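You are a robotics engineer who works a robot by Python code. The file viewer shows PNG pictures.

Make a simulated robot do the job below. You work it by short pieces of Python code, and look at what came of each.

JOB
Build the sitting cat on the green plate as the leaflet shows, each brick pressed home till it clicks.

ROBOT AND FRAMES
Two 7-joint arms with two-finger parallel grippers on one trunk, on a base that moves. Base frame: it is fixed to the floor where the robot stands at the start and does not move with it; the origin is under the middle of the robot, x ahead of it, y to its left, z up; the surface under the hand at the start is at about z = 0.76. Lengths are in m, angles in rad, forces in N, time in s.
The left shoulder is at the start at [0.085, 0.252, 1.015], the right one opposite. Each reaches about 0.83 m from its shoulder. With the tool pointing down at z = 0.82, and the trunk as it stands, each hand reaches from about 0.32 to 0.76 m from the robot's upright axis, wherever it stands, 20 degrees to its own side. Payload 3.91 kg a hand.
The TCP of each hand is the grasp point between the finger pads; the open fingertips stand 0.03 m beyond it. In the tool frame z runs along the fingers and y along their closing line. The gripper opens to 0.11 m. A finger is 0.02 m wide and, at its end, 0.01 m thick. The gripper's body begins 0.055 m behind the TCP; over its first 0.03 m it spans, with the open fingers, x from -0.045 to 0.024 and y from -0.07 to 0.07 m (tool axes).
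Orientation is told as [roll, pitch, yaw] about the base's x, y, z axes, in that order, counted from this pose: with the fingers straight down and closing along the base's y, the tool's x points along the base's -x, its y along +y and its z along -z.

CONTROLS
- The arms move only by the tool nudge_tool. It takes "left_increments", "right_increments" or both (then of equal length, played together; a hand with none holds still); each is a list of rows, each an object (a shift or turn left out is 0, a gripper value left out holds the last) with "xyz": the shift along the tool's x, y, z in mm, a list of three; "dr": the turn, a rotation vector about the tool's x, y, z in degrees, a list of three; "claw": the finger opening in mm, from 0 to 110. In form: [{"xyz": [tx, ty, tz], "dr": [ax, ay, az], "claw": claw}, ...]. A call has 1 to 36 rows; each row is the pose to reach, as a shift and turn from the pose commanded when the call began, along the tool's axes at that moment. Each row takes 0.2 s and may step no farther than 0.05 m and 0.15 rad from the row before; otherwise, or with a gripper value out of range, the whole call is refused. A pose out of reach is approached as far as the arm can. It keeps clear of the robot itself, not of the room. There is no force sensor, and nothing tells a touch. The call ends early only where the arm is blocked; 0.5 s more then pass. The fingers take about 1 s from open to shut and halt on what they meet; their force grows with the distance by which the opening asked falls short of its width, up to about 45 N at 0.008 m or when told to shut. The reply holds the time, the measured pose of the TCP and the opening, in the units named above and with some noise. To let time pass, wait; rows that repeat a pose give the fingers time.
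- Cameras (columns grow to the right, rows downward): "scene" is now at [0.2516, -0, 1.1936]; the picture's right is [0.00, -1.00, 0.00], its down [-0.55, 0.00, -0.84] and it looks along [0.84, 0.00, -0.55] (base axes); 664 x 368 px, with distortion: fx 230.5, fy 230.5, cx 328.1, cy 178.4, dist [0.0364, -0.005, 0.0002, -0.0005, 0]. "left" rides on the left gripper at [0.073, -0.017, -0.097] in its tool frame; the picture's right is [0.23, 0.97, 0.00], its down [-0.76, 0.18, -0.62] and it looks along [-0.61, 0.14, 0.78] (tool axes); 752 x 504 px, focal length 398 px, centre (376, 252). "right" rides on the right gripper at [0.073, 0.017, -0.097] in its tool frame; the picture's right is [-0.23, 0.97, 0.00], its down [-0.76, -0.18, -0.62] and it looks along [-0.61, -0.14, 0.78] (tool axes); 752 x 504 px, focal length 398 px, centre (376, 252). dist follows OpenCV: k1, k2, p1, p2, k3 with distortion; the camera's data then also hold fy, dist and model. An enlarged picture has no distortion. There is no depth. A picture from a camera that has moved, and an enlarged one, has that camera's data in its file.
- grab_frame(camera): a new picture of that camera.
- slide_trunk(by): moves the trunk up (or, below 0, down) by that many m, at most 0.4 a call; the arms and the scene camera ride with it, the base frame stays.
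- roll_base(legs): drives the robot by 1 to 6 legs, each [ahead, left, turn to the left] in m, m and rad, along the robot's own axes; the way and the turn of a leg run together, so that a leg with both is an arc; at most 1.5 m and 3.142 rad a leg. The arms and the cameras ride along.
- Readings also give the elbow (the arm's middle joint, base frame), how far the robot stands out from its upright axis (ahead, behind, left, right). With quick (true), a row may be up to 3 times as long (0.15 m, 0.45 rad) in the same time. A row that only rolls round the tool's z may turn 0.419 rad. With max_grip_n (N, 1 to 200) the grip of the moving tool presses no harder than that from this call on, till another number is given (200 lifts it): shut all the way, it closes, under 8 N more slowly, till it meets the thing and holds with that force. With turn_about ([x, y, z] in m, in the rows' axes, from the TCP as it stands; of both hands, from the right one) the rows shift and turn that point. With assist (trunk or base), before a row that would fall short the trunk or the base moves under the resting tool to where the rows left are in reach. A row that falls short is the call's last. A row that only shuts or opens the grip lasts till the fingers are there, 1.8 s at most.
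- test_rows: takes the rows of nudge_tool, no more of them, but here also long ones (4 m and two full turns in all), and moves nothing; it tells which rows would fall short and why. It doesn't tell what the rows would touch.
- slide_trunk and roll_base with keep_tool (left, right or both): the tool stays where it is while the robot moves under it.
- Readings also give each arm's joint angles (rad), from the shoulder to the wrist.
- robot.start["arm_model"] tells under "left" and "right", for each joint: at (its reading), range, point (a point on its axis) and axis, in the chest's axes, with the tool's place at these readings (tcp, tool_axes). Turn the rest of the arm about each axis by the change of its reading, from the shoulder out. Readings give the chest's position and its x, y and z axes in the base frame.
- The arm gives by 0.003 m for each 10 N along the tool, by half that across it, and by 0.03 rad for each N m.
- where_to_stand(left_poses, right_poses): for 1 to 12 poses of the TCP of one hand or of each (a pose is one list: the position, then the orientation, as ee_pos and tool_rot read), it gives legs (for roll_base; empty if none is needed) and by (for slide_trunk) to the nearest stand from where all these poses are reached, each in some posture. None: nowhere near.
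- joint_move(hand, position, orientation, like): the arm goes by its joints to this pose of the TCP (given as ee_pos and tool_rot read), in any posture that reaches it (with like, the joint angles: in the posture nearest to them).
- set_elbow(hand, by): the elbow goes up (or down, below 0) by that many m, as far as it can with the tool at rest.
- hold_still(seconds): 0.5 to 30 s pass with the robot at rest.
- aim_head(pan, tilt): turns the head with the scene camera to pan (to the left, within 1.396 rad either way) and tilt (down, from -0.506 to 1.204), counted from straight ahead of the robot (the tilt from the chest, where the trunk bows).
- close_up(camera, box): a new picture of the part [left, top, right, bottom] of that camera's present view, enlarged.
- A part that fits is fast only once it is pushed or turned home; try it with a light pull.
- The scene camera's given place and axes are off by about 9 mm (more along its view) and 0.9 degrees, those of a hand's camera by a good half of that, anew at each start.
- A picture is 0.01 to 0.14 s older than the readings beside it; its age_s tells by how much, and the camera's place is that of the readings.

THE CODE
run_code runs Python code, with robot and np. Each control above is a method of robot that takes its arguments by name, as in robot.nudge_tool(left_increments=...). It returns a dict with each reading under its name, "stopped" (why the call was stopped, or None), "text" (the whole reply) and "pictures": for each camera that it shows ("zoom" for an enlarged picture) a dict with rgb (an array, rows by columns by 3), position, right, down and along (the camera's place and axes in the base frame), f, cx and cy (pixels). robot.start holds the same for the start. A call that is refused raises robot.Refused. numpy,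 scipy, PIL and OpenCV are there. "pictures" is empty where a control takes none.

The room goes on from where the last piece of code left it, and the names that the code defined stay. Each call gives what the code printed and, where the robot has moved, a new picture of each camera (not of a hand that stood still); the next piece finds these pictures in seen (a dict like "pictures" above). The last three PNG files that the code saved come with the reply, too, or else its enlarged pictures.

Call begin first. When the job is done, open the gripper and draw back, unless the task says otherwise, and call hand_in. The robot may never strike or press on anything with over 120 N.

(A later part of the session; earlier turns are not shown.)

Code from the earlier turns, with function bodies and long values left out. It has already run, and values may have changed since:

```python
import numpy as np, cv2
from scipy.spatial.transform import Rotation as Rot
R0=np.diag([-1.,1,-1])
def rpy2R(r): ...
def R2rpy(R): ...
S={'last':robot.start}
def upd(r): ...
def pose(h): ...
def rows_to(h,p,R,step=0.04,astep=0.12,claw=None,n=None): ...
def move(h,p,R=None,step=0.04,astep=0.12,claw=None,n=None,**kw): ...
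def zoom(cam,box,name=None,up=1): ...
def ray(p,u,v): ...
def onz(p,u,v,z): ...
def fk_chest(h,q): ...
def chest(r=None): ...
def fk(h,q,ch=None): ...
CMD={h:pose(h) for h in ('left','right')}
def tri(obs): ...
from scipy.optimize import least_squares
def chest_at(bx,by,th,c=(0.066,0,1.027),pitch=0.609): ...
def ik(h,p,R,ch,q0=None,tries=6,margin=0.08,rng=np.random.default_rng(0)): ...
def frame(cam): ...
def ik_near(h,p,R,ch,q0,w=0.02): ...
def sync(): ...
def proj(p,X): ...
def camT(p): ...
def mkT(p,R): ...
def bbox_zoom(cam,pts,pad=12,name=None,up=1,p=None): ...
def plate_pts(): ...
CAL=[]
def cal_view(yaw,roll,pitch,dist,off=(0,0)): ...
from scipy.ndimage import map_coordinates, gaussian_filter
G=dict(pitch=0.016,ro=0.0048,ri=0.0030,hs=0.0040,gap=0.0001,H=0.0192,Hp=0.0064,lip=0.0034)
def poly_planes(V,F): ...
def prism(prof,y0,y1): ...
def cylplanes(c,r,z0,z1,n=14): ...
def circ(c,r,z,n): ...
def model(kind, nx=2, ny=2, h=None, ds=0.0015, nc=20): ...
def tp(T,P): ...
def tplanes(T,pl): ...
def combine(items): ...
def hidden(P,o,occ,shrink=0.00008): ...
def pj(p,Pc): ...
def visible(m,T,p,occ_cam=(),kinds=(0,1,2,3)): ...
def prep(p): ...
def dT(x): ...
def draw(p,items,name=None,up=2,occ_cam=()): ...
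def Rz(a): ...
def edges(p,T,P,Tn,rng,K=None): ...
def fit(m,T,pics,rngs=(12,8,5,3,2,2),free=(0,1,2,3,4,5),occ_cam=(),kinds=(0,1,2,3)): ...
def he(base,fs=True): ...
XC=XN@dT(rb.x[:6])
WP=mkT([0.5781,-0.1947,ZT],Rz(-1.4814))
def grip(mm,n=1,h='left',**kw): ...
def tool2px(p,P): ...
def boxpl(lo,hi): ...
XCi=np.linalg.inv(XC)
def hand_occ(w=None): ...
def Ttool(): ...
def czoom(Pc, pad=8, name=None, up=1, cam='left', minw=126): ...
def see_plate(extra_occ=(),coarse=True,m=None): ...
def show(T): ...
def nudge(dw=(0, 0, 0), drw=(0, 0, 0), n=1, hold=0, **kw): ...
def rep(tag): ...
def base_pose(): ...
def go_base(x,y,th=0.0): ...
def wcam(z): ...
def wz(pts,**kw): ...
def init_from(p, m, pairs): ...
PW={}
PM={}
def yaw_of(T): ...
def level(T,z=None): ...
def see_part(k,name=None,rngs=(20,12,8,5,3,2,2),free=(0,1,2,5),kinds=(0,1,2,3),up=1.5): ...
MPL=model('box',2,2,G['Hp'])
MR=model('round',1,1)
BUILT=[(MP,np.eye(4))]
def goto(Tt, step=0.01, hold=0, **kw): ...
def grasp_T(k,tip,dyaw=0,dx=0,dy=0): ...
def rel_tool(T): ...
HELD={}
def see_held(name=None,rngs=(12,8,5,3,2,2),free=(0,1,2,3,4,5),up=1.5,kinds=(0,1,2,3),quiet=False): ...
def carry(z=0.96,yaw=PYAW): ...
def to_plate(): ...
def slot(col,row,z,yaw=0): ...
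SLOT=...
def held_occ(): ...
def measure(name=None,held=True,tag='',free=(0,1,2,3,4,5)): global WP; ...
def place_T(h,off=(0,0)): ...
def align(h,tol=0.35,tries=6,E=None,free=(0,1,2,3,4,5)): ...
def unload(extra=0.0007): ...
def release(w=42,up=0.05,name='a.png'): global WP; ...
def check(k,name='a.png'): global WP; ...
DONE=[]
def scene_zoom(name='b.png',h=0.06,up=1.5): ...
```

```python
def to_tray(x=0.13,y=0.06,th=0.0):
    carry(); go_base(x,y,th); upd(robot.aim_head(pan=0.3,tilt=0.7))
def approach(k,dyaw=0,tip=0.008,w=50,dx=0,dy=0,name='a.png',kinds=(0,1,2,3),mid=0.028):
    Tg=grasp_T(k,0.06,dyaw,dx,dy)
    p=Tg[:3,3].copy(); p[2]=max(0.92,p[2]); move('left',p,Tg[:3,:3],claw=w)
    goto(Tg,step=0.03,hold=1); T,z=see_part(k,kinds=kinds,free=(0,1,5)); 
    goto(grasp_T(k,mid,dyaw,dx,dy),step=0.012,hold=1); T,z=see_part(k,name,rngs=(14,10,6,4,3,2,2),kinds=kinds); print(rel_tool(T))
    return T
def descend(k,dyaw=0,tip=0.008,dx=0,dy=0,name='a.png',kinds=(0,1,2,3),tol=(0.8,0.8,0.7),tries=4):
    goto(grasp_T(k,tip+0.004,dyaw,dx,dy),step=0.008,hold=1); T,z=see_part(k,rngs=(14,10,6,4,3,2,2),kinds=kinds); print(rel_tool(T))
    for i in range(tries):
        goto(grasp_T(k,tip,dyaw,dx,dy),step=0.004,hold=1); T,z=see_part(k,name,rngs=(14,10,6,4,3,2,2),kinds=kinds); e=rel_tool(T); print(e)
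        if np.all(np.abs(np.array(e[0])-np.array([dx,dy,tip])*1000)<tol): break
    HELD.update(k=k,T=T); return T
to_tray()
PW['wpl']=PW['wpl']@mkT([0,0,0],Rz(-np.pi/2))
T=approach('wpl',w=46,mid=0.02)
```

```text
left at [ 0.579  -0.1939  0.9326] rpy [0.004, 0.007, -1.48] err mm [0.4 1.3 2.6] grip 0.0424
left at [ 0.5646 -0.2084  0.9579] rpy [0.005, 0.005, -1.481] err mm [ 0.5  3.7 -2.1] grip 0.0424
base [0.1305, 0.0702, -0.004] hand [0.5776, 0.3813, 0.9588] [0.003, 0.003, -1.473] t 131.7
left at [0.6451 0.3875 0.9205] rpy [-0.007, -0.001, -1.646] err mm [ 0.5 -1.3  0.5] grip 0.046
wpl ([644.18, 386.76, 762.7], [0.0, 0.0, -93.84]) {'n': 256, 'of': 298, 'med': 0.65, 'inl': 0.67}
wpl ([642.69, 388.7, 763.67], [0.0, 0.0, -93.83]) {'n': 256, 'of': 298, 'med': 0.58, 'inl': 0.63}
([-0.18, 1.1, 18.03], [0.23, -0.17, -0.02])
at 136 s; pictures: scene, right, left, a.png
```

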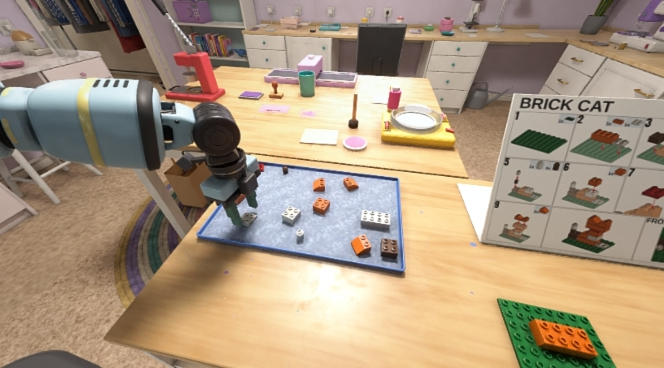

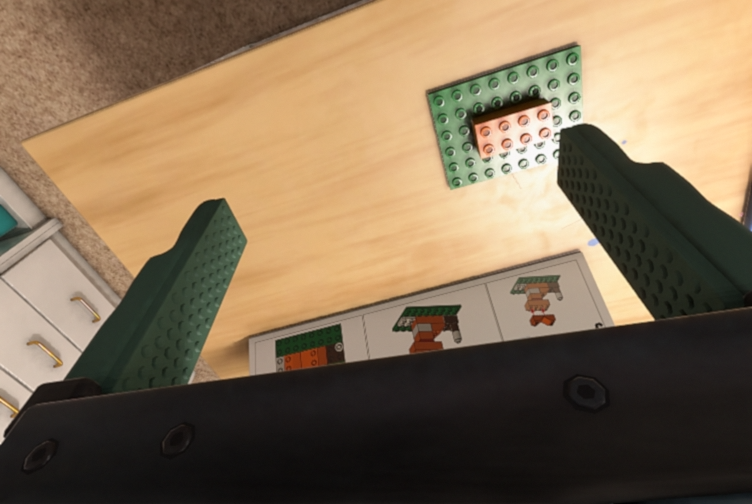

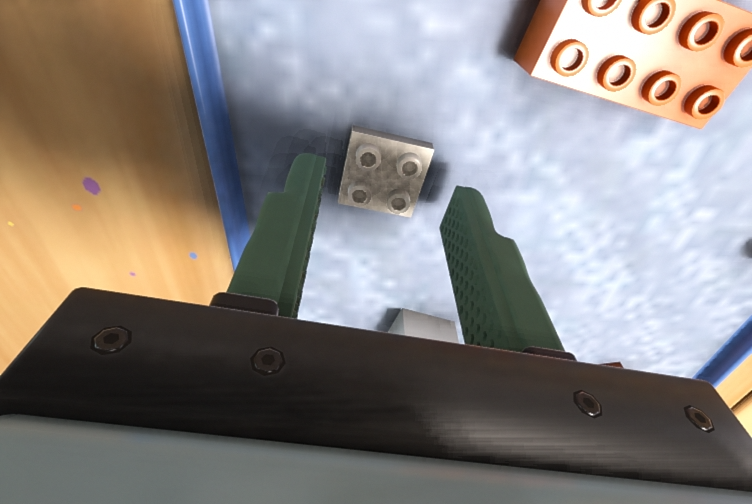

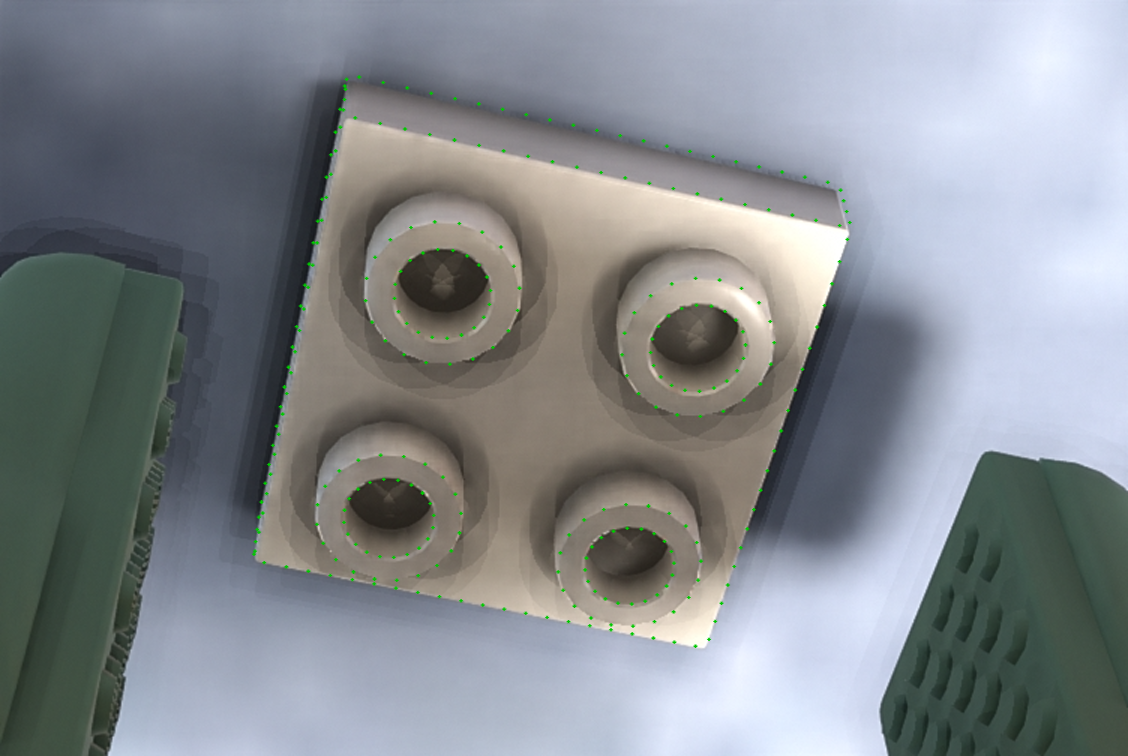

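```python
Tq,zq=see_part('wpl',rngs=(6,4,3,2,2),kinds=(0,1,2))
def prof_edge(p,T,pts_fn,hs):
    im=p['rgb'].astype(float); out=[]
    for h in hs:
        uv=pj(p,tp(T,pts_fn(h))); out.append([map_coordinates(im[...,c],[uv[:,1],uv[:,0]],order=1).mean() for c in range(3)])
    return np.array(out)
hs=np.arange(-3,9,0.25)
o=prof_edge(zq,Tq,lambda h:np.c_[np.full(20,-.0158),np.linspace(-.012,.012,20),np.full(20,h/1000)],hs)
g=np.linalg.norm(np.diff(o,axis=0),axis=1); print([(h+.125,int(x)) for h,x in zip(hs,g) if x>4])
c=CAL[2]; o=prof_edge(c['z'],c['Tp'],lambda h:np.c_[np.full(40,-.0638),np.linspace(-.04,.04,40),np.full(40,h/1000)],hs)
g=np.linalg.norm(np.diff(o,axis=0),axis=1); print([(h+.125,int(x)) for h,x in zip(hs,g) if x>4])
sc=frame('scene'); bbox_zoom('scene',tp(PW['wpl'],MPL['P']),pad=12,name='a.png',up=1.5,p=sc);
```

```text
wpl ([642.62, 388.83, 763.94], [0.0, 0.0, -93.84]) {'n': 213, 'of': 256, 'med': 0.56, 'inl': 0.56}
[(np.float64(-0.875), 4), (np.float64(-0.625), 4), (np.float64(-0.375), 6), (np.float64(-0.125), 9), (np.float64(0.125), 8), (np.float64(0.375), 4), (np.float64(0.625), 4), (np.float64(0.875), 4), (np.float64(1.375), 6), (np.float64(1.625), 7), (np.float64(1.875), 7), (np.float64(2.125), 7), (np.float64(2.375), 7), (np.float64(2.625), 7), (np.float64(2.875), 6), (np.float64(3.125), 4), (np.float64(3.375), 5), (np.float64(3.625), 4), (np.float64(3.875), 4), (np.float64(4.125), 4), (np.float64(6.625), 31), (np.float64(6.875), 49), (np.float64(7.125), 19), (np.float64(7.375), 10), (np.float64(7.625), 8), (np.float64(7.875), 5)]
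[(np.float64(-1.375), 5), (np.float64(-1.125), 5), (np.float64(-0.875), 4), (np.float64(0.125), 5), (np.float64(0.375), 17), (np.float64(0.625), 44), (np.float64(0.875), 50), (np.float64(1.125), 29), (np.float64(1.375), 10), (np.float64(1.625), 5), (np.float64(1.875), 4), (np.float64(6.125), 4), (np.float64(6.375), 13), (np.float64(6.625), 30), (np.float64(6.875), 36), (np.float64(7.125), 12), (np.float64(7.375), 25), (np.float64(7.625), 21), (np.float64(7.875), 9)]
at 136 s; pictures: a.png
```

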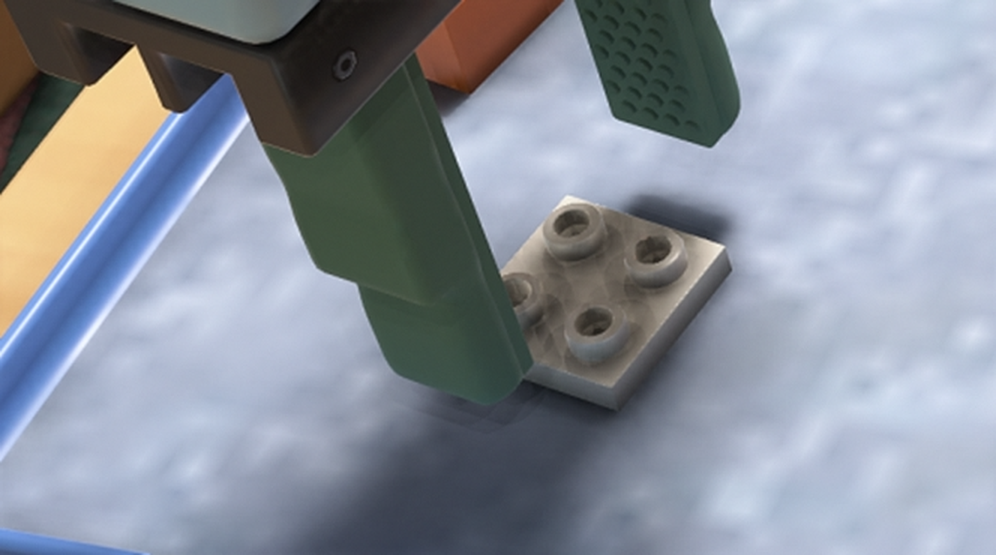

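```python
T=descend('wpl',tip=0.0025,tol=(0.9,1.2,0.5))
def close_lift(w0=34,name='a.png',**kw):
    grip(w0,3); grip(0,1,**kw)
    T,z=see_held(rngs=(24,14,8,5,3,2,2))
    nudge([0,0,0.015],n=3); nudge([0,0,0.06],n=3,hold=1)
    T,z=see_held(name); print('width',S['last']['left_grip_width'])
close_lift()
```

```text
wpl ([643.69, 388.26, 763.18], [0.0, 0.0, -93.91]) {'n': 251, 'of': 298, 'med': 0.5, 'inl': 0.61}
([0.03, 0.41, 6.72], [-0.11, 0.46, 0.01])
wpl ([643.24, 387.64, 763.8], [0.0, 0.0, -93.88]) {'n': 246, 'of': 298, 'med': 0.47, 'inl': 0.58}
([-0.47, 0.13, 3.4], [0.17, -0.06, 0.03])
wpl ([643.94, 388.2, 763.82], [0.0, 0.0, -94.11]) {'n': 156, 'of': 298, 'med': 0.59, 'inl': 0.34}
([-0.23, 1.75, 1.78], [-0.34, -0.29, 0.2])
wpl ([643.22, 388.9, 763.02], [0.0, 0.0, -94.0]) {'n': 244, 'of': 298, 'med': 0.45, 'inl': 0.59}
([0.2, -1.41, 3.18], [-0.0, 0.0, 0.04])
wpl ([643.52, 389.7, 764.89], [0.0, 0.0, -93.88]) {'n': 170, 'of': 298, 'med': 0.62, 'inl': 0.41}
([2.42, -0.15, 0.51], [0.06, 0.0, -0.49])
grip 0.0343
grip 0.0306
held wpl ([0.17, 0.42, 1.69], [0.09, 0.31, 0.3]) {'n': 178, 'of': 234, 'med': 0.54, 'inl': 0.56}
held wpl ([-0.32, 0.44, 2.79], [-0.4, 0.73, 0.05]) {'n': 201, 'of': 236, 'med': 0.49, 'inl': 0.61}
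width 0.0306
at 143 s; pictures: scene, left, a.png
```

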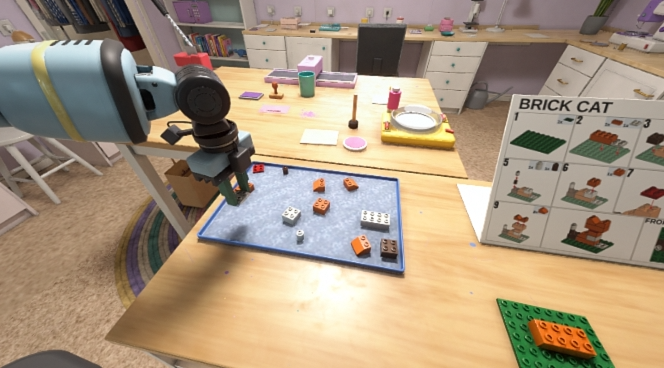

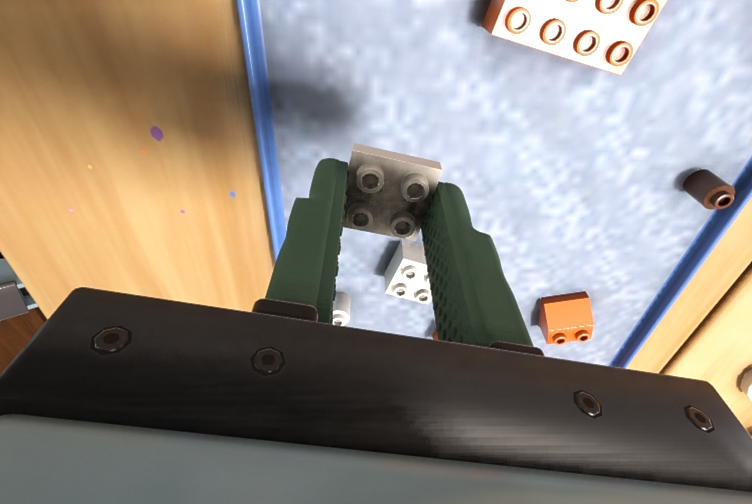

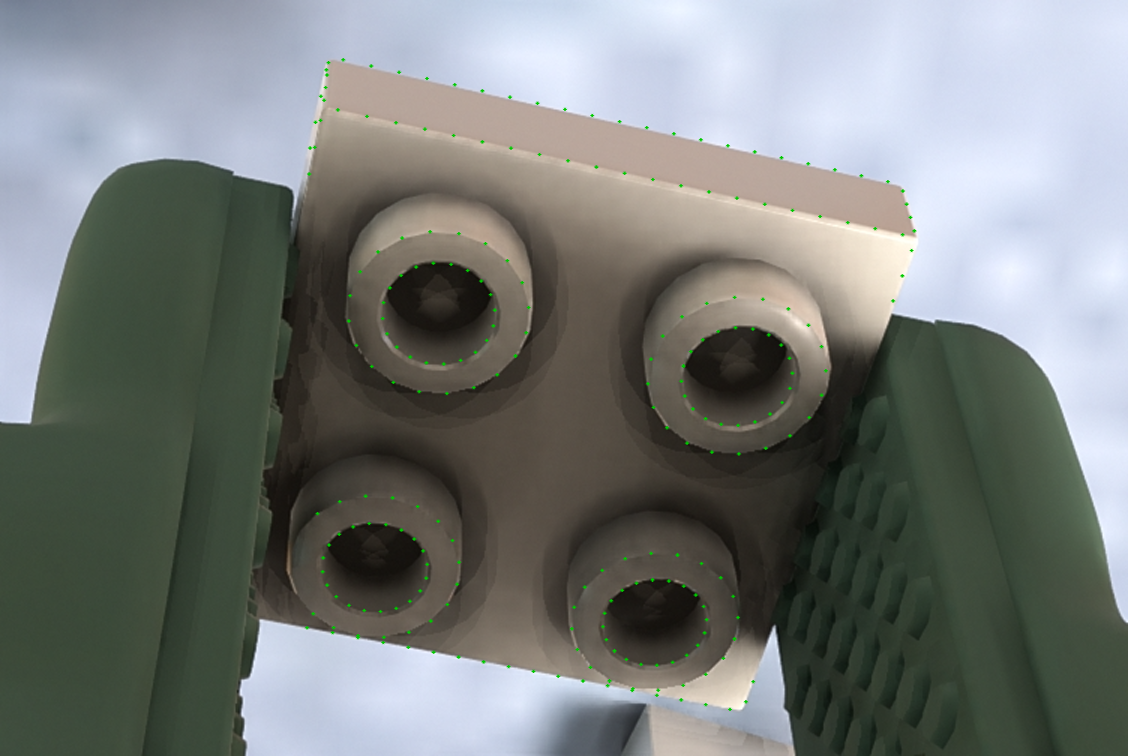

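```python
G.update(Hp=0.0064)
def fit_geom(mk,T,p,oc,keys,iters=6,rg=4):
    g0=dict(G); 
    for it in range(iters):
        m=mk(); Ti=np.linalg.inv(T); uv=pj(p,tp(T,m['P']))
        ok=~hidden(m['P'],Ti[:3,3],m['occ'])&~hidden(tp(T,m['P']),np.zeros(3),oc,0)&(uv[:,0]>5)&(uv[:,0]<745)&(uv[:,1]>5)&(uv[:,1]<498)
        q,n,w,d=edges(p,T,m['P'][ok],m['T'][ok],rg,m['K'][ok]); dP=[]
        for k in keys:
            G[k]+=1e-7; dP.append((mk()['P']-m['P'])[ok]/1e-7*1e-3); G[k]-=1e-7
        def res(y):
            P=m['P'][ok]+sum(a*b for a,b in zip(y[6:],dP)); return ((pj(p,tp(T@dT(y[:6]*np.array([1e-3]*3+[1e-2]*3)),P))-q)*n).sum(1)*np.sqrt(w)
        r=least_squares(res,np.zeros(6+len(keys)),loss='cauchy',f_scale=1.0)
        T=T@dT(r.x[:6]*np.array([1e-3]*3+[1e-2]*3))
        for k,v in zip(keys,r.x[6:]): G[k]+=v*1e-3
    out={k:round(G[k]*1000,3) for k in keys}; G.update(g0); return T,out,np.median(np.abs(r.fun[w>.3]))
Th,zh=see_held()
T_,out,md=fit_geom(lambda:model('box',2,2,G['Hp'],ds=0.0007,nc=48),Th,zh,hand_occ(),['ro','ri','hs','gap','Hp']); print(out,md,rel_tool(T_))
for c in (CAL[2],CAL[5],CAL[10]):
    T_,out,md=fit_geom(lambda:model('box',8,6,G['Hp']),c['Tp'],c['z'],hand_occ(.11),['ro','ri','hs','gap'],iters=3,rg=2); print(out,md)
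```

```text
held wpl ([-0.32, 0.44, 2.81], [-0.41, 0.75, 0.04]) {'n': 199, 'of': 235, 'med': 0.49, 'inl': 0.61}
{'ro': np.float64(4.662), 'ri': np.float64(2.93), 'hs': np.float64(4.313), 'gap': np.float64(0.26), 'Hp': np.float64(5.961)} 0.3500530112525132 ([0.01, 0.41, 1.5], [-0.08, 0.38, 0.18])
{'ro': np.float64(4.601), 'ri': np.float64(2.859), 'hs': np.float64(4.136), 'gap': np.float64(0.332)} 0.17930959100377236
{'ro': np.float64(4.585), 'ri': np.float64(2.91), 'hs': np.float64(4.01), 'gap': np.float64(0.358)} 0.1206951795680063
{'ro': np.float64(4.593), 'ri': np.float64(2.912), 'hs': np.float64(4.168), 'gap': np.float64(0.282)} 0.13302621978900056
at 143 s; pictures: 305_zoom.png
```

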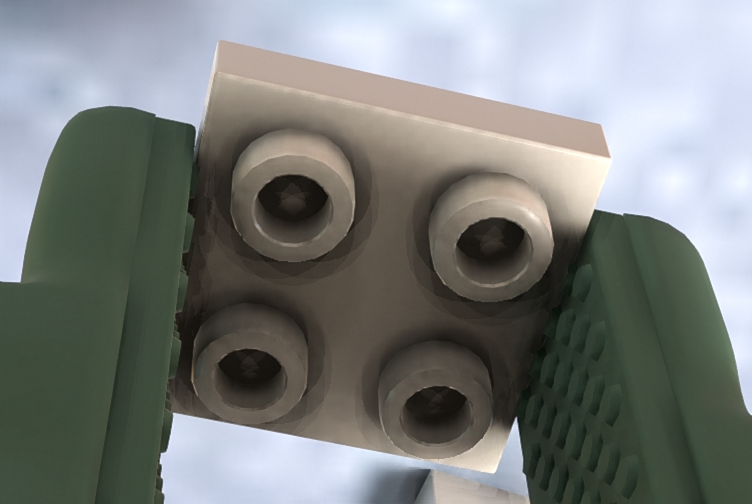

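```python
G.update(ro=0.00462,ri=0.00291,hs=0.0042,gap=0.00027,Hp=0.0064)
_model=model
def model2(kind,nx=2,ny=2,h=None,ds=0.0008,nc=36):
    m=_model(kind,nx,ny,h,ds,nc); m['P']=m['P'].copy(); lo=m['P'][:,2]<0.00035; m['P'][lo,2]=0.00035
    top=np.abs(m['P'][:,2]-m['h'])<1e-6; m['P'][top,2]-=0.00004
    return m
MP=model2('box',8,6,G['Hp'],ds=0.0015,nc=20);M24=model2('box',4,2);M22=model2('box',2,2);MPL=model2('box',2,2,G['Hp']);MS=model2('slope');MR=model2('round',1,1)
PM.update(o24b=M24,o24a=M24,w24=M24,wpl=MPL,red=MPL,w22=M22,o22=M22,br22=M22,s1=MS,s2=MS,s3=MS,brr=MR,wr=MR)
BUILT=[(MP,np.eye(4)),(M24,SLOT['o24b'])]
_fit=fit
def fit(m,T,pics,rngs=(12,8,5,3,2,2),**kw):
    s=max(1.0,pics[0]['f']/T[2,3]/7000)   # px per mm / 7
    rr=[int(round(r*s)) for r in rngs]
    if rngs[-1]<=2: rr+=[max(2,int(round(1.5*s)))]*2
    return _fit(m,T,pics,rngs=rr,**kw)
for d in (0,0.001,-0.001):
    T_,info,_=fit(MPL,Th@mkT([d,0,d],np.eye(3)),[zh],occ_cam=hand_occ()); print(rel_tool(T_),info)
HELD['T']=T_
to_plate()
goto(place_T(0.05),step=0.03,hold=1); E=measure()
goto(place_T(0.026,(0.002,0)),step=0.012,hold=1); E=measure('a.png')
```

```text
([0.05, 0.43, 1.69], [-0.06, 0.25, 0.17]) {'n': 381, 'of': 429, 'med': 0.33, 'inl': 0.72}
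([0.05, 0.43, 1.69], [-0.06, 0.25, 0.17]) {'n': 381, 'of': 429, 'med': 0.33, 'inl': 0.72}
([0.05, 0.43, 1.69], [-0.06, 0.25, 0.17]) {'n': 381, 'of': 429, 'med': 0.33, 'inl': 0.72}
left at [0.6433 0.3908 0.9299] rpy [0.001, 0.0, -1.647] err mm [-0.7  1.5 -0.1] grip 0.0306
left at [0.579  0.3774 0.9597] rpy [0.0, -0.002, -1.482] err mm [-1.2 -2.9 -0.3] grip 0.0306
base [0.1109, -0.5128, 0.007] hand [0.5589, -0.1963, 0.9591] [-0.002, -0.001, -1.472] t 150.0
 err [-2.66, 3.99, 50.69] [-0.5, -0.57, -0.24] | inhand [0.08, 0.35, 1.51] [0.25, 0.06, 0.25] | inl 0.93 | cmd-read z -1.3 plate [ 576.4 -193.6] -84.74
 err [2.27, -1.87, 27.25] [0.4, 0.05, 0.29] | inhand [0.06, 0.35, 1.51] [0.26, 0.04, 0.25] | inl 0.92 | cmd-read z -1.6 plate [ 578.1 -194.1] -84.94
at 154 s; pictures: scene, right, left, a.png
```

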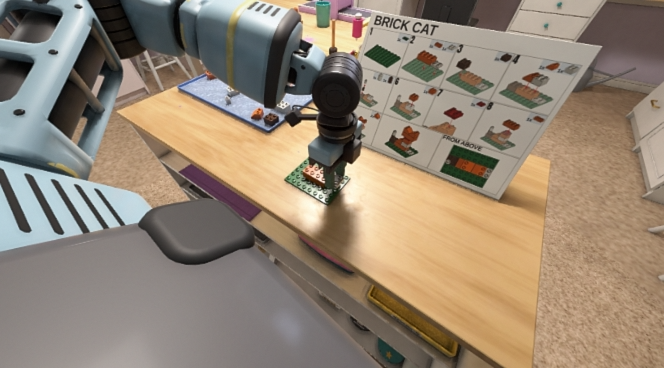

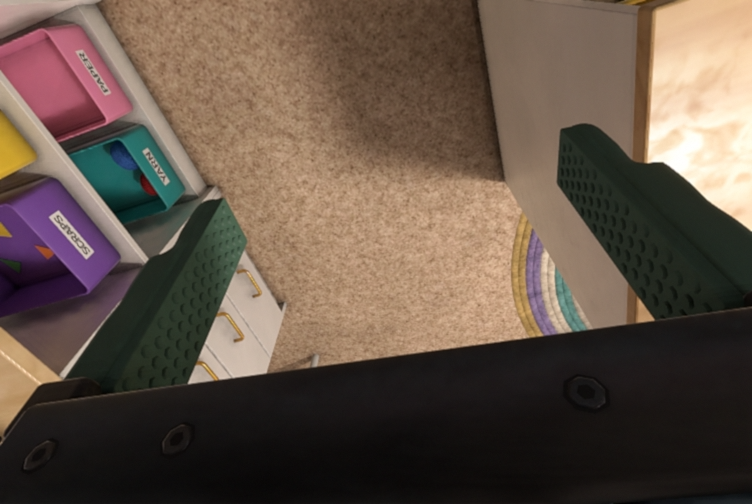

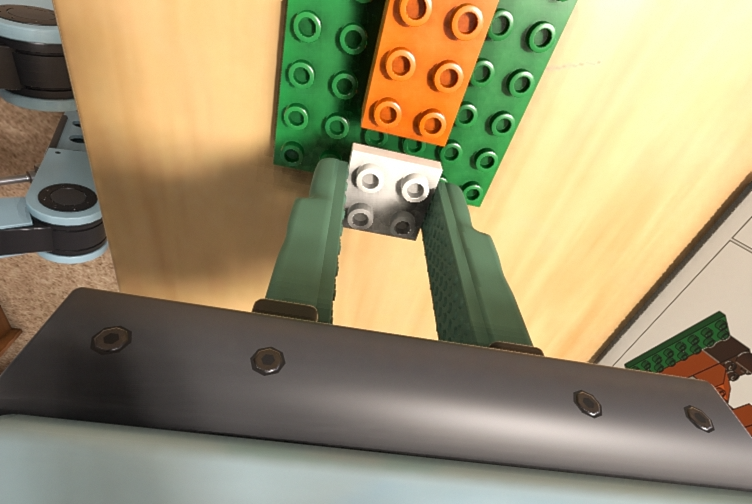

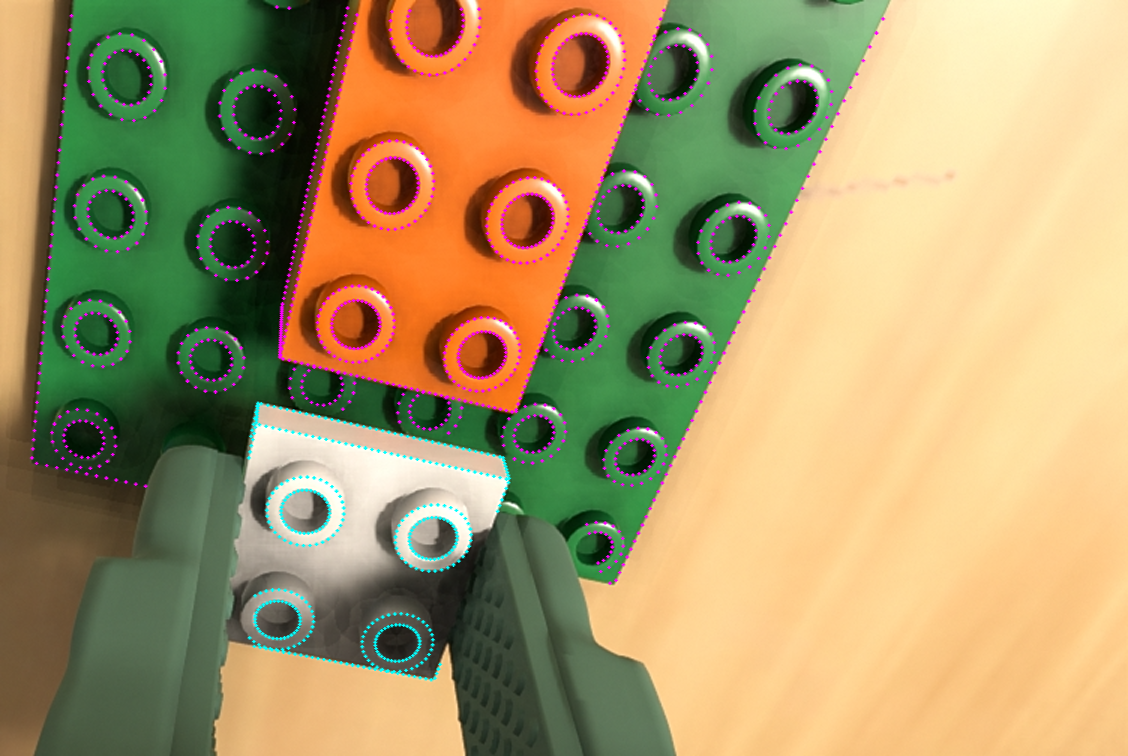

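```python
def see_held(name=None,rngs=(12,8,5,3,2,2),free=(0,1,2,3,4,5),up=1.5,kinds=(0,1,2,3),quiet=False):
    m=PM[HELD['k']]; T=HELD['T']; oc=hand_occ(); z=czoom(tp(T,m['P']),pad=8)
    Tp=XCi@np.linalg.inv(Ttool())@WP
    if np.linalg.norm(Tp[:3,3])<0.35:
        for mm,Ts in BUILT[1:]:
            for x in mm['occ']:
                o=tplanes(Tp@Ts,x); oc.append(o)
    if m is MR: free=tuple(f for f in free if f!=5)
    T,info,D=fit(m,T,[z],rngs=rngs,free=free,kinds=kinds,occ_cam=oc); HELD['T']=T; HELD['info']=info
    if not quiet: print('held',HELD['k'],rel_tool(T),info)
    if name: draw(z,[(m,T,(0,200,0))],name,up=up,occ_cam=oc)
    return T,z
def align(h,off=(0,0),tol=0.35,tries=6,held=False,ztol=0.0012):
    for i in range(tries):
        Tt=place_T(h,off); Tm=Ttool(); dw=Tt[:3,3]-Tm[:3,3]; dr=Rot.from_matrix(Tt[:3,:3]@Tm[:3,:3].T).as_rotvec()
        g=1.0 if np.linalg.norm(dw)>0.002 else 0.6
        nudge(dw*g,dr*0.6,n=max(1,int(np.ceil(np.linalg.norm(dw)/0.005))),hold=1)
        E=measure(tag='align',held=held)
        if np.hypot(E[0,3]-off[0],E[1,3]-off[1])*1000<tol and abs(E[2,3]-h)<ztol: break
    return E
def ease(E,n,dz=0.0015,off=(0,0),held=True,name='a.png',stop=None,gain=0.5):
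    for i in range(n):
        c=-gain*(WP@SLOT[HELD['k']])[:3,:3]@np.array([E[0,3]-off[0],E[1,3]-off[1],0])
        nudge([c[0],c[1],-dz],hold=1); E=measure(name if i==n-1 else None,tag='down',held=held)
        if stop is not None and E[2,3]<stop: break
    return E
E=align(0.023,(0.002,0),tol=0.8,tries=2)
E=align(0.008,(0.0015,0),tol=0.7,tries=2)
E=align(0.0065,(0.0004,0),tol=0.35)
E=ease(E,4,0.0012,(0.0003,0))
```

```text
align err [2.39, 0.4, 22.99] [0.12, 0.43, -0.19] | inhand [0.06, 0.35, 1.51] [0.26, 0.04, 0.25] | inl 0.91 | cmd-read z -2.0 plate [ 577.4 -193.3] -84.74
align err [1.65, -0.47, 7.8] [-0.25, 0.11, -0.21] | inhand [0.06, 0.35, 1.51] [0.26, 0.04, 0.25] | inl 0.92 | cmd-read z -1.1 plate [ 577.5 -193.9] -84.84
align err [0.72, -0.13, 6.12] [0.07, -0.31, 0.29] | inhand [0.06, 0.35, 1.51] [0.26, 0.04, 0.25] | inl 0.91 | cmd-read z -0.9 plate [ 577.1 -192.8] -84.76
down err [0.76, -0.15, 4.98] [0.12, -0.3, 0.35] | inhand [-0.01, 0.36, 1.61] [0.18, 0.04, 0.2] | inl 0.91 | cmd-read z 0.1 plate [ 577.7 -193.5] -84.77
down err [0.79, -0.16, 4.54] [0.07, -0.28, 0.35] | inhand [0.02, 0.35, 1.56] [0.24, 0.04, 0.19] | inl 0.91 | cmd-read z -0.6 plate [ 577.7 -193.5] -84.77
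down err [0.8, -0.14, 4.51] [0.07, -0.19, 0.34] | inhand [0.02, 0.34, 1.56] [0.25, 0.04, 0.19] | inl 0.9 | cmd-read z -1.8 plate [ 577.9 -193.3] -84.82
down err [0.79, -0.14, 4.49] [-0.05, -0.19, 0.39] | inhand [0.02, 0.34, 1.56] [0.26, 0.05, 0.2] | inl 0.91 | cmd-read z -3.0 plate [ 578.1 -193.4] -84.87
at 158 s; pictures: scene, left, a.png
```

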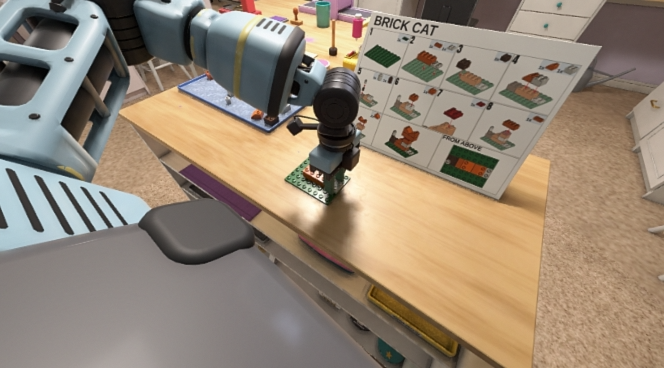

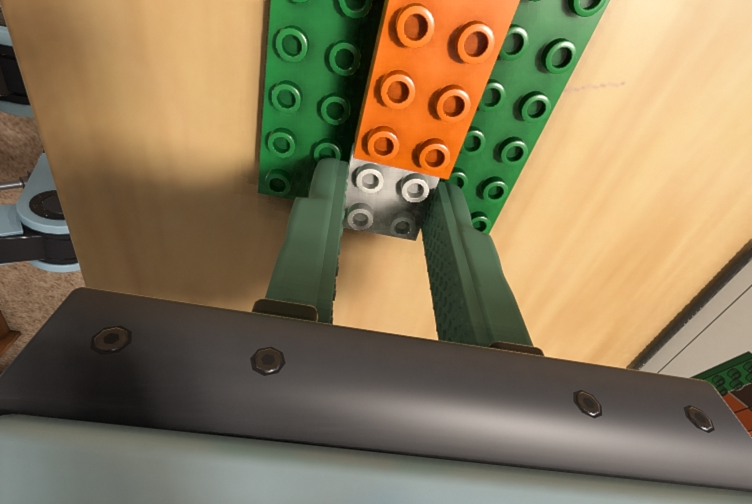

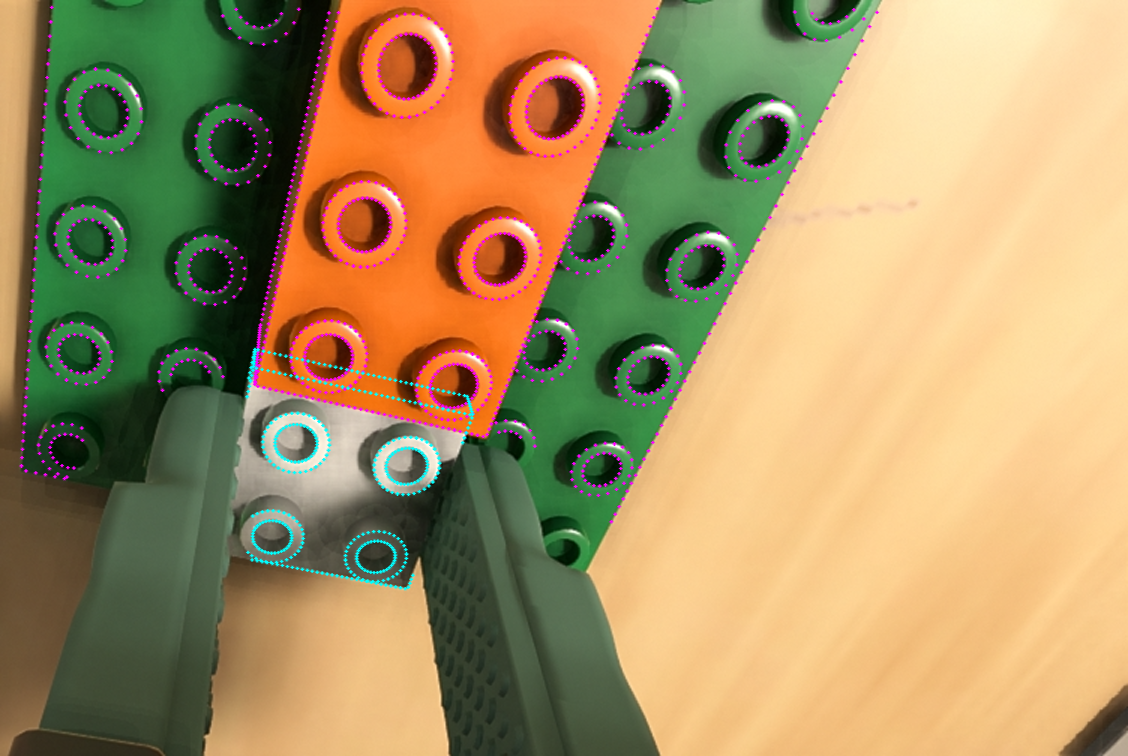

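```python
nudge([0,0,0.0035],hold=1); E=measure(held=False)
E=align(0.0056,(0.0001,0),tol=0.25,tries=8,ztol=0.0009)
E=ease(E,4,0.001,(0.0001,0),gain=0.3)
```

```text
err [0.64, 0.57, 4.93] [0.04, -0.31, -0.05] | inhand [0.02, 0.34, 1.56] [0.26, 0.05, 0.2] | inl 0.91 | cmd-read z 0.0 plate [ 576.9 -193.5] -84.43
align err [-0.17, -0.01, 5.02] [0.05, -0.33, -0.06] | inhand [0.02, 0.34, 1.56] [0.26, 0.05, 0.2] | inl 0.91 | cmd-read z -0.1 plate [ 576.6 -192.8] -84.42
align err [-0.12, 0.05, 6.1] [-0.26, 0.11, -0.06] | inhand [0.02, 0.34, 1.56] [0.26, 0.05, 0.2] | inl 0.92 | cmd-read z -1.3 plate [ 576.2 -193.3] -84.48
down err [-0.11, 0.13, 5.01] [-0.14, 0.06, -0.04] | inhand [-0.03, 0.35, 1.68] [0.16, 0.09, 0.17] | inl 0.91 | cmd-read z -1.2 plate [ 577.5 -192.6] -84.47
down err [-0.01, 0.04, 4.13] [-0.26, 0.12, -0.07] | inhand [0.03, 0.34, 1.54] [0.27, 0.03, 0.17] | inl 0.92 | cmd-read z -1.9 plate [ 576.1 -193.9] -84.44
down err [0.1, 0.11, 3.62] [-0.15, 0.08, -0.08] | inhand [-0.03, 0.34, 1.69] [0.18, 0.1, 0.17] | inl 0.92 | cmd-read z -1.7 plate [ 577.3 -194.1] -84.42
down err [0.06, 0.09, 3.68] [-0.19, 0.1, -0.09] | inhand [-0.0, 0.34, 1.62] [0.23, 0.08, 0.17] | inl 0.91 | cmd-read z -2.7 plate [ 577.3 -194.2] -84.42
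at 162 s; pictures: scene, a.png
```

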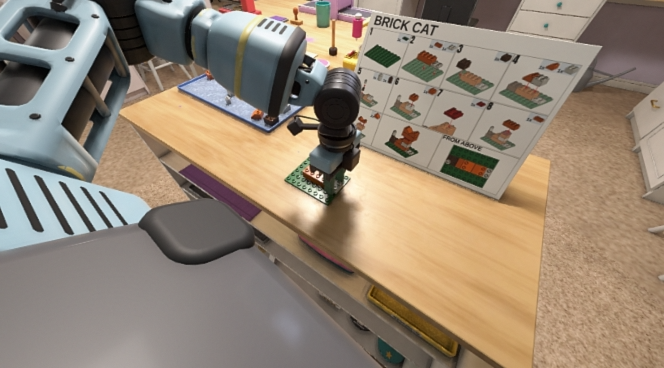

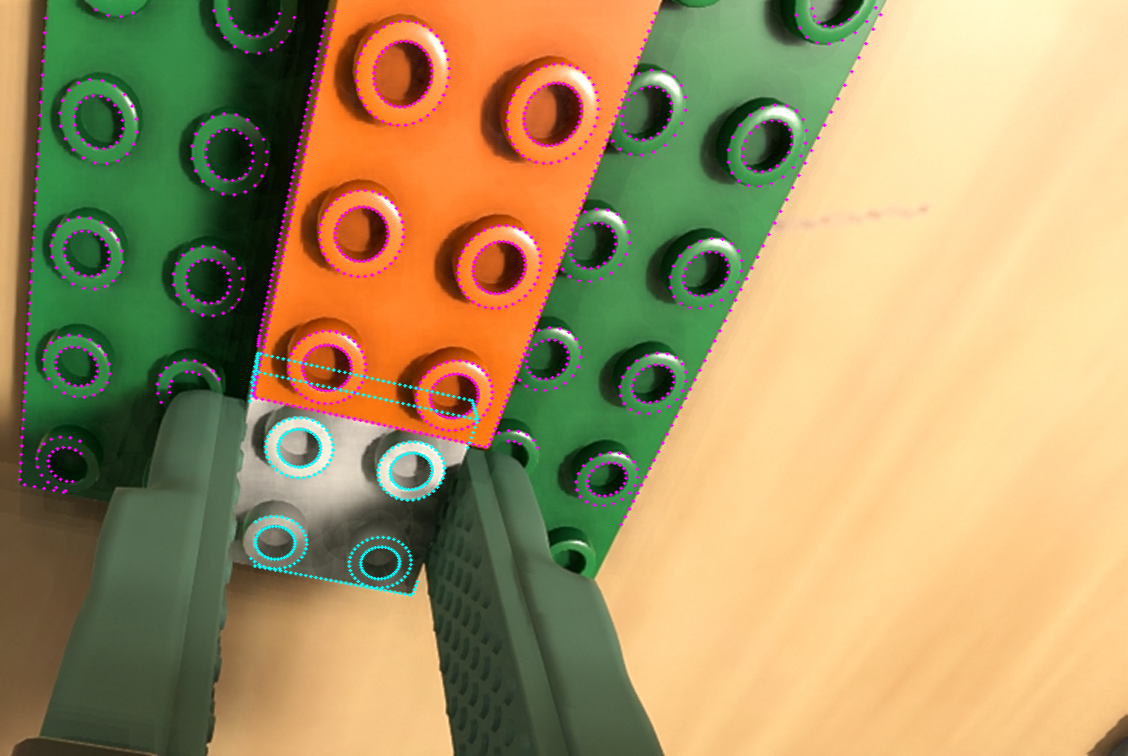

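```python
E=ease(E,5,0.0012,(0.0001,0),gain=0.0)
```

```text
down err [0.08, 0.08, 3.36] [-0.11, 0.09, -0.1] | inhand [-0.01, 0.34, 1.64] [0.22, 0.09, 0.17] | inl 0.91 | cmd-read z -3.5 plate [ 577.3 -194.2] -84.41
down err [0.04, 0.06, 3.23] [-0.03, 0.02, -0.1] | inhand [0.01, 0.34, 1.58] [0.26, 0.06, 0.16] | inl 0.92 | cmd-read z -4.6 plate [ 577.3 -194.2] -84.4
down err [0.03, 0.03, 3.16] [0.01, -0.02, -0.1] | inhand [0.05, 0.33, 1.57] [0.29, 0.11, 0.18] | inl 0.9 | cmd-read z -6.1 plate [ 576.  -192.5] -84.41
down err [0.08, 0.07, 3.07] [-0.01, -0.03, -0.09] | inhand [-0.01, 0.34, 1.63] [0.22, 0.08, 0.16] | inl 0.91 | cmd-read z -7.3 plate [ 576.1 -192.5] -84.41
down err [0.03, 0.05, 3.1] [-0.09, -0.01, -0.09] | inhand [0.02, 0.34, 1.57] [0.26, 0.06, 0.16] | inl 0.92 | cmd-read z -8.4 plate [ 576.  -192.5] -84.41
at 165 s; pictures: scene, a.png
```

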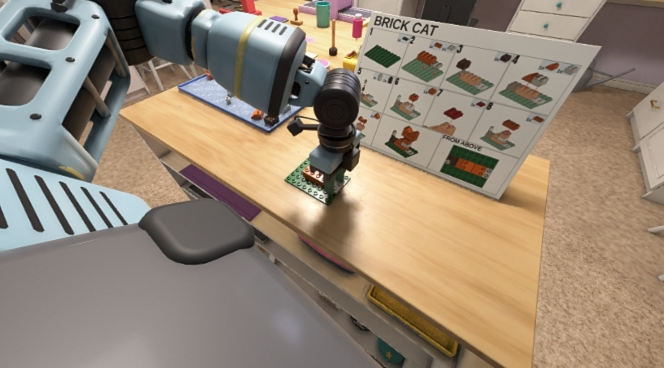

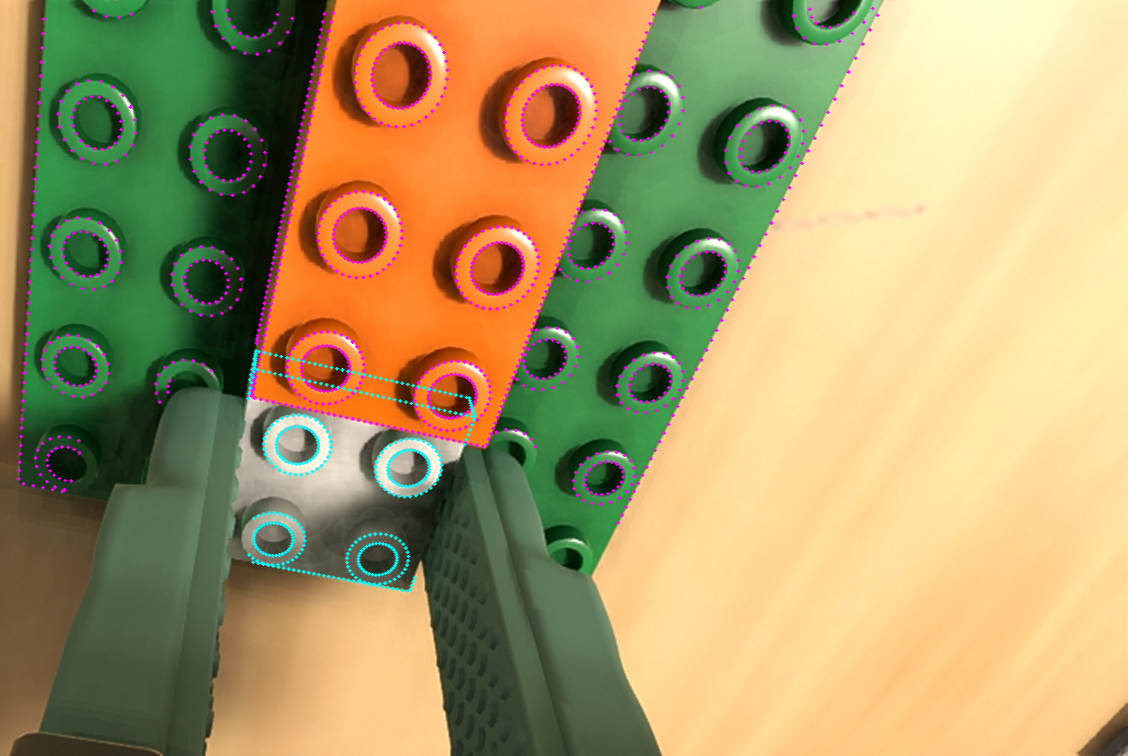

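```python
unload(0.001)
release(w=40,up=0.04)
```

```text
grip 0.0393
check wpl ([-0.31, -0.01, 3.63], [-0.2, 0.46, 0.01]) {'n': 406, 'of': 425, 'med': 0.39, 'inl': 0.83} plate ([573.97, -193.38, 759.51], [0.11, 0.52, -85.59]) 0.92
at 169 s; pictures: scene, left, a.png
```

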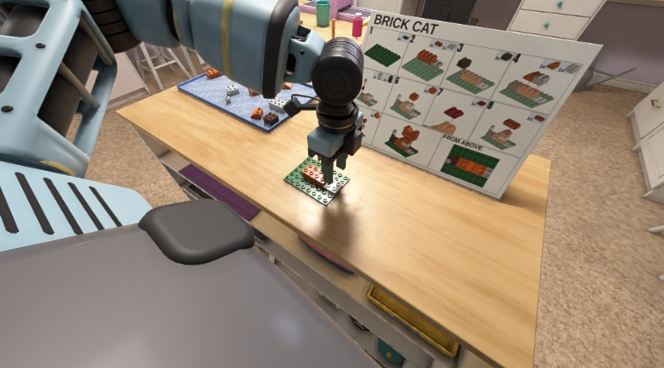

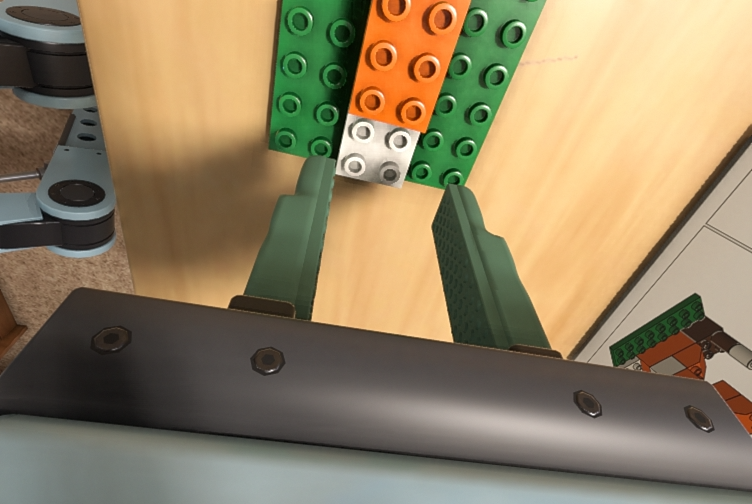

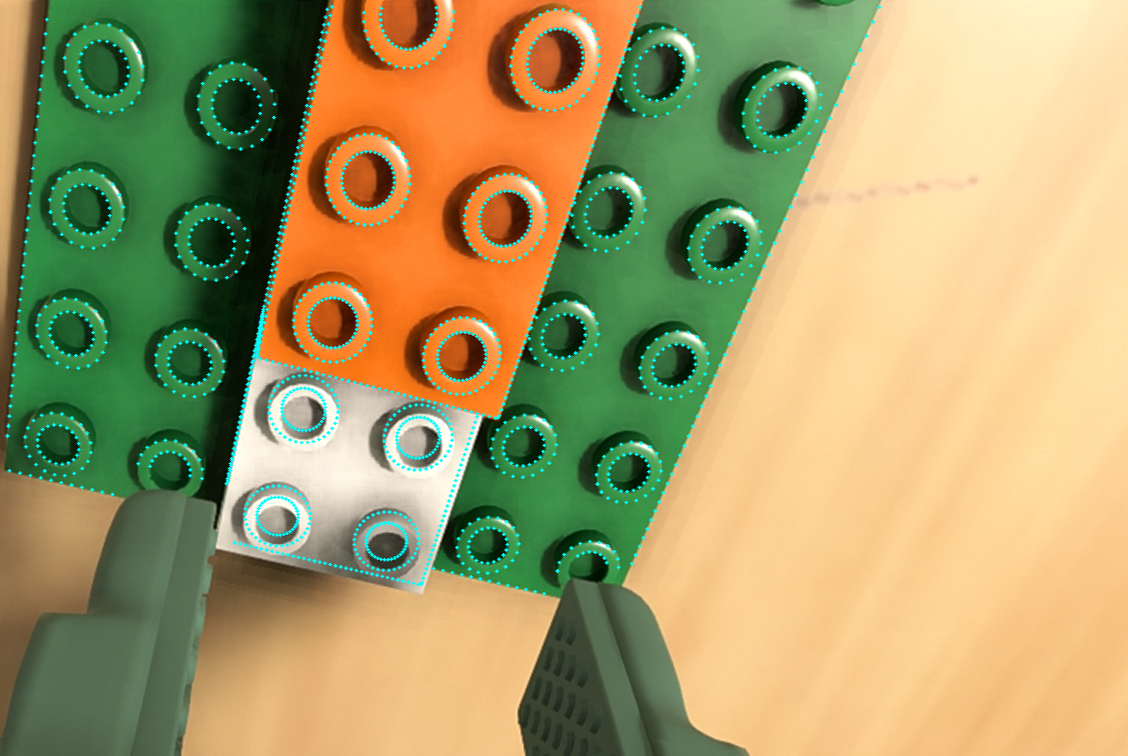

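```python
def tip_rel(k,hs=0.0045,tag=''):
    global WP
    i=1+DONE.index(k); others=[b for j,b in enumerate(BUILT) if j!=i]
    T0=XCi@np.linalg.inv(Ttool())@WP
    oc=[tplanes(T0@SLOT[k]@mkT([0,0,0.002],np.eye(3)),x+np.array([0,0,0,0.001])) for x in PM[k]['occ']]
    Tp,info,z=see_plate(oc,m=combine(others)); WP=Ttool()@XC@Tp
    E=np.linalg.inv(XC@Tp@SLOT[k]); e=E[:3,3]-[0,0,0.03+PM[k]['h']+hs]
    print(tag,'tip over seat',np.round(e*1000,2),'cmd-read z',round((CMD['left'][0][2]-pose('left')[0][2])*1000,1),info['inl'],'plate',np.round(WP[:2,3]*1000,1),round(np.degrees(yaw_of(WP)),2))
    return e
def top_T(k,h,dx=0): return level(WP)@mkT(SLOT[k][:3,3]+[dx,0,0.03+PM[k]['h']+0.0045+h],R0)
k='wpl'
grip(5,4)
goto(top_T(k,0.018),step=0.01,hold=1); e=tip_rel(k)
goto(top_T(k,0.006),step=0.005,hold=1); e=tip_rel(k)
goto(top_T(k,0.005),step=0.005,hold=1); e=tip_rel(k)
for i in range(9):
    nudge([0,0,-0.0015],hold=1); e=tip_rel(k)
    if e[2]<0.0007: break
scene_zoom('a.png');
```

```text
grip 0.0051
 tip over seat [-1.49  0.07 19.06] cmd-read z -0.7 0.94 plate [ 575.2 -194.1] -85.71
 tip over seat [0.37 0.01 5.57] cmd-read z 0.0 0.91 plate [ 574.3 -193.6] -85.58
 tip over seat [-0.47 -0.59  5.55] cmd-read z 0.2 0.92 plate [ 574.1 -193.6] -85.58
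 tip over seat [-0.47 -0.6   3.54] cmd-read z -0.7 0.92 plate [ 574.6 -194.1] -85.57
 tip over seat [-0.43 -0.62  2.69] cmd-read z -1.7 0.92 plate [ 573.9 -193.2] -85.56
 tip over seat [-0.43 -0.65  2.66] cmd-read z -3.0 0.92 plate [ 575.3 -193.7] -85.55
 tip over seat [-0.42 -0.66  2.62] cmd-read z -4.4 0.92 plate [ 575.3 -193.6] -85.55
 tip over seat [-0.4  -0.66  2.58] cmd-read z -5.9 0.92 plate [ 575.3 -193.8] -85.55
 tip over seat [-0.4  -0.64  0.19] cmd-read z -4.0 0.93 plate [ 575.2 -194.5] -85.54
at 176 s; pictures: scene, left, a.png
```

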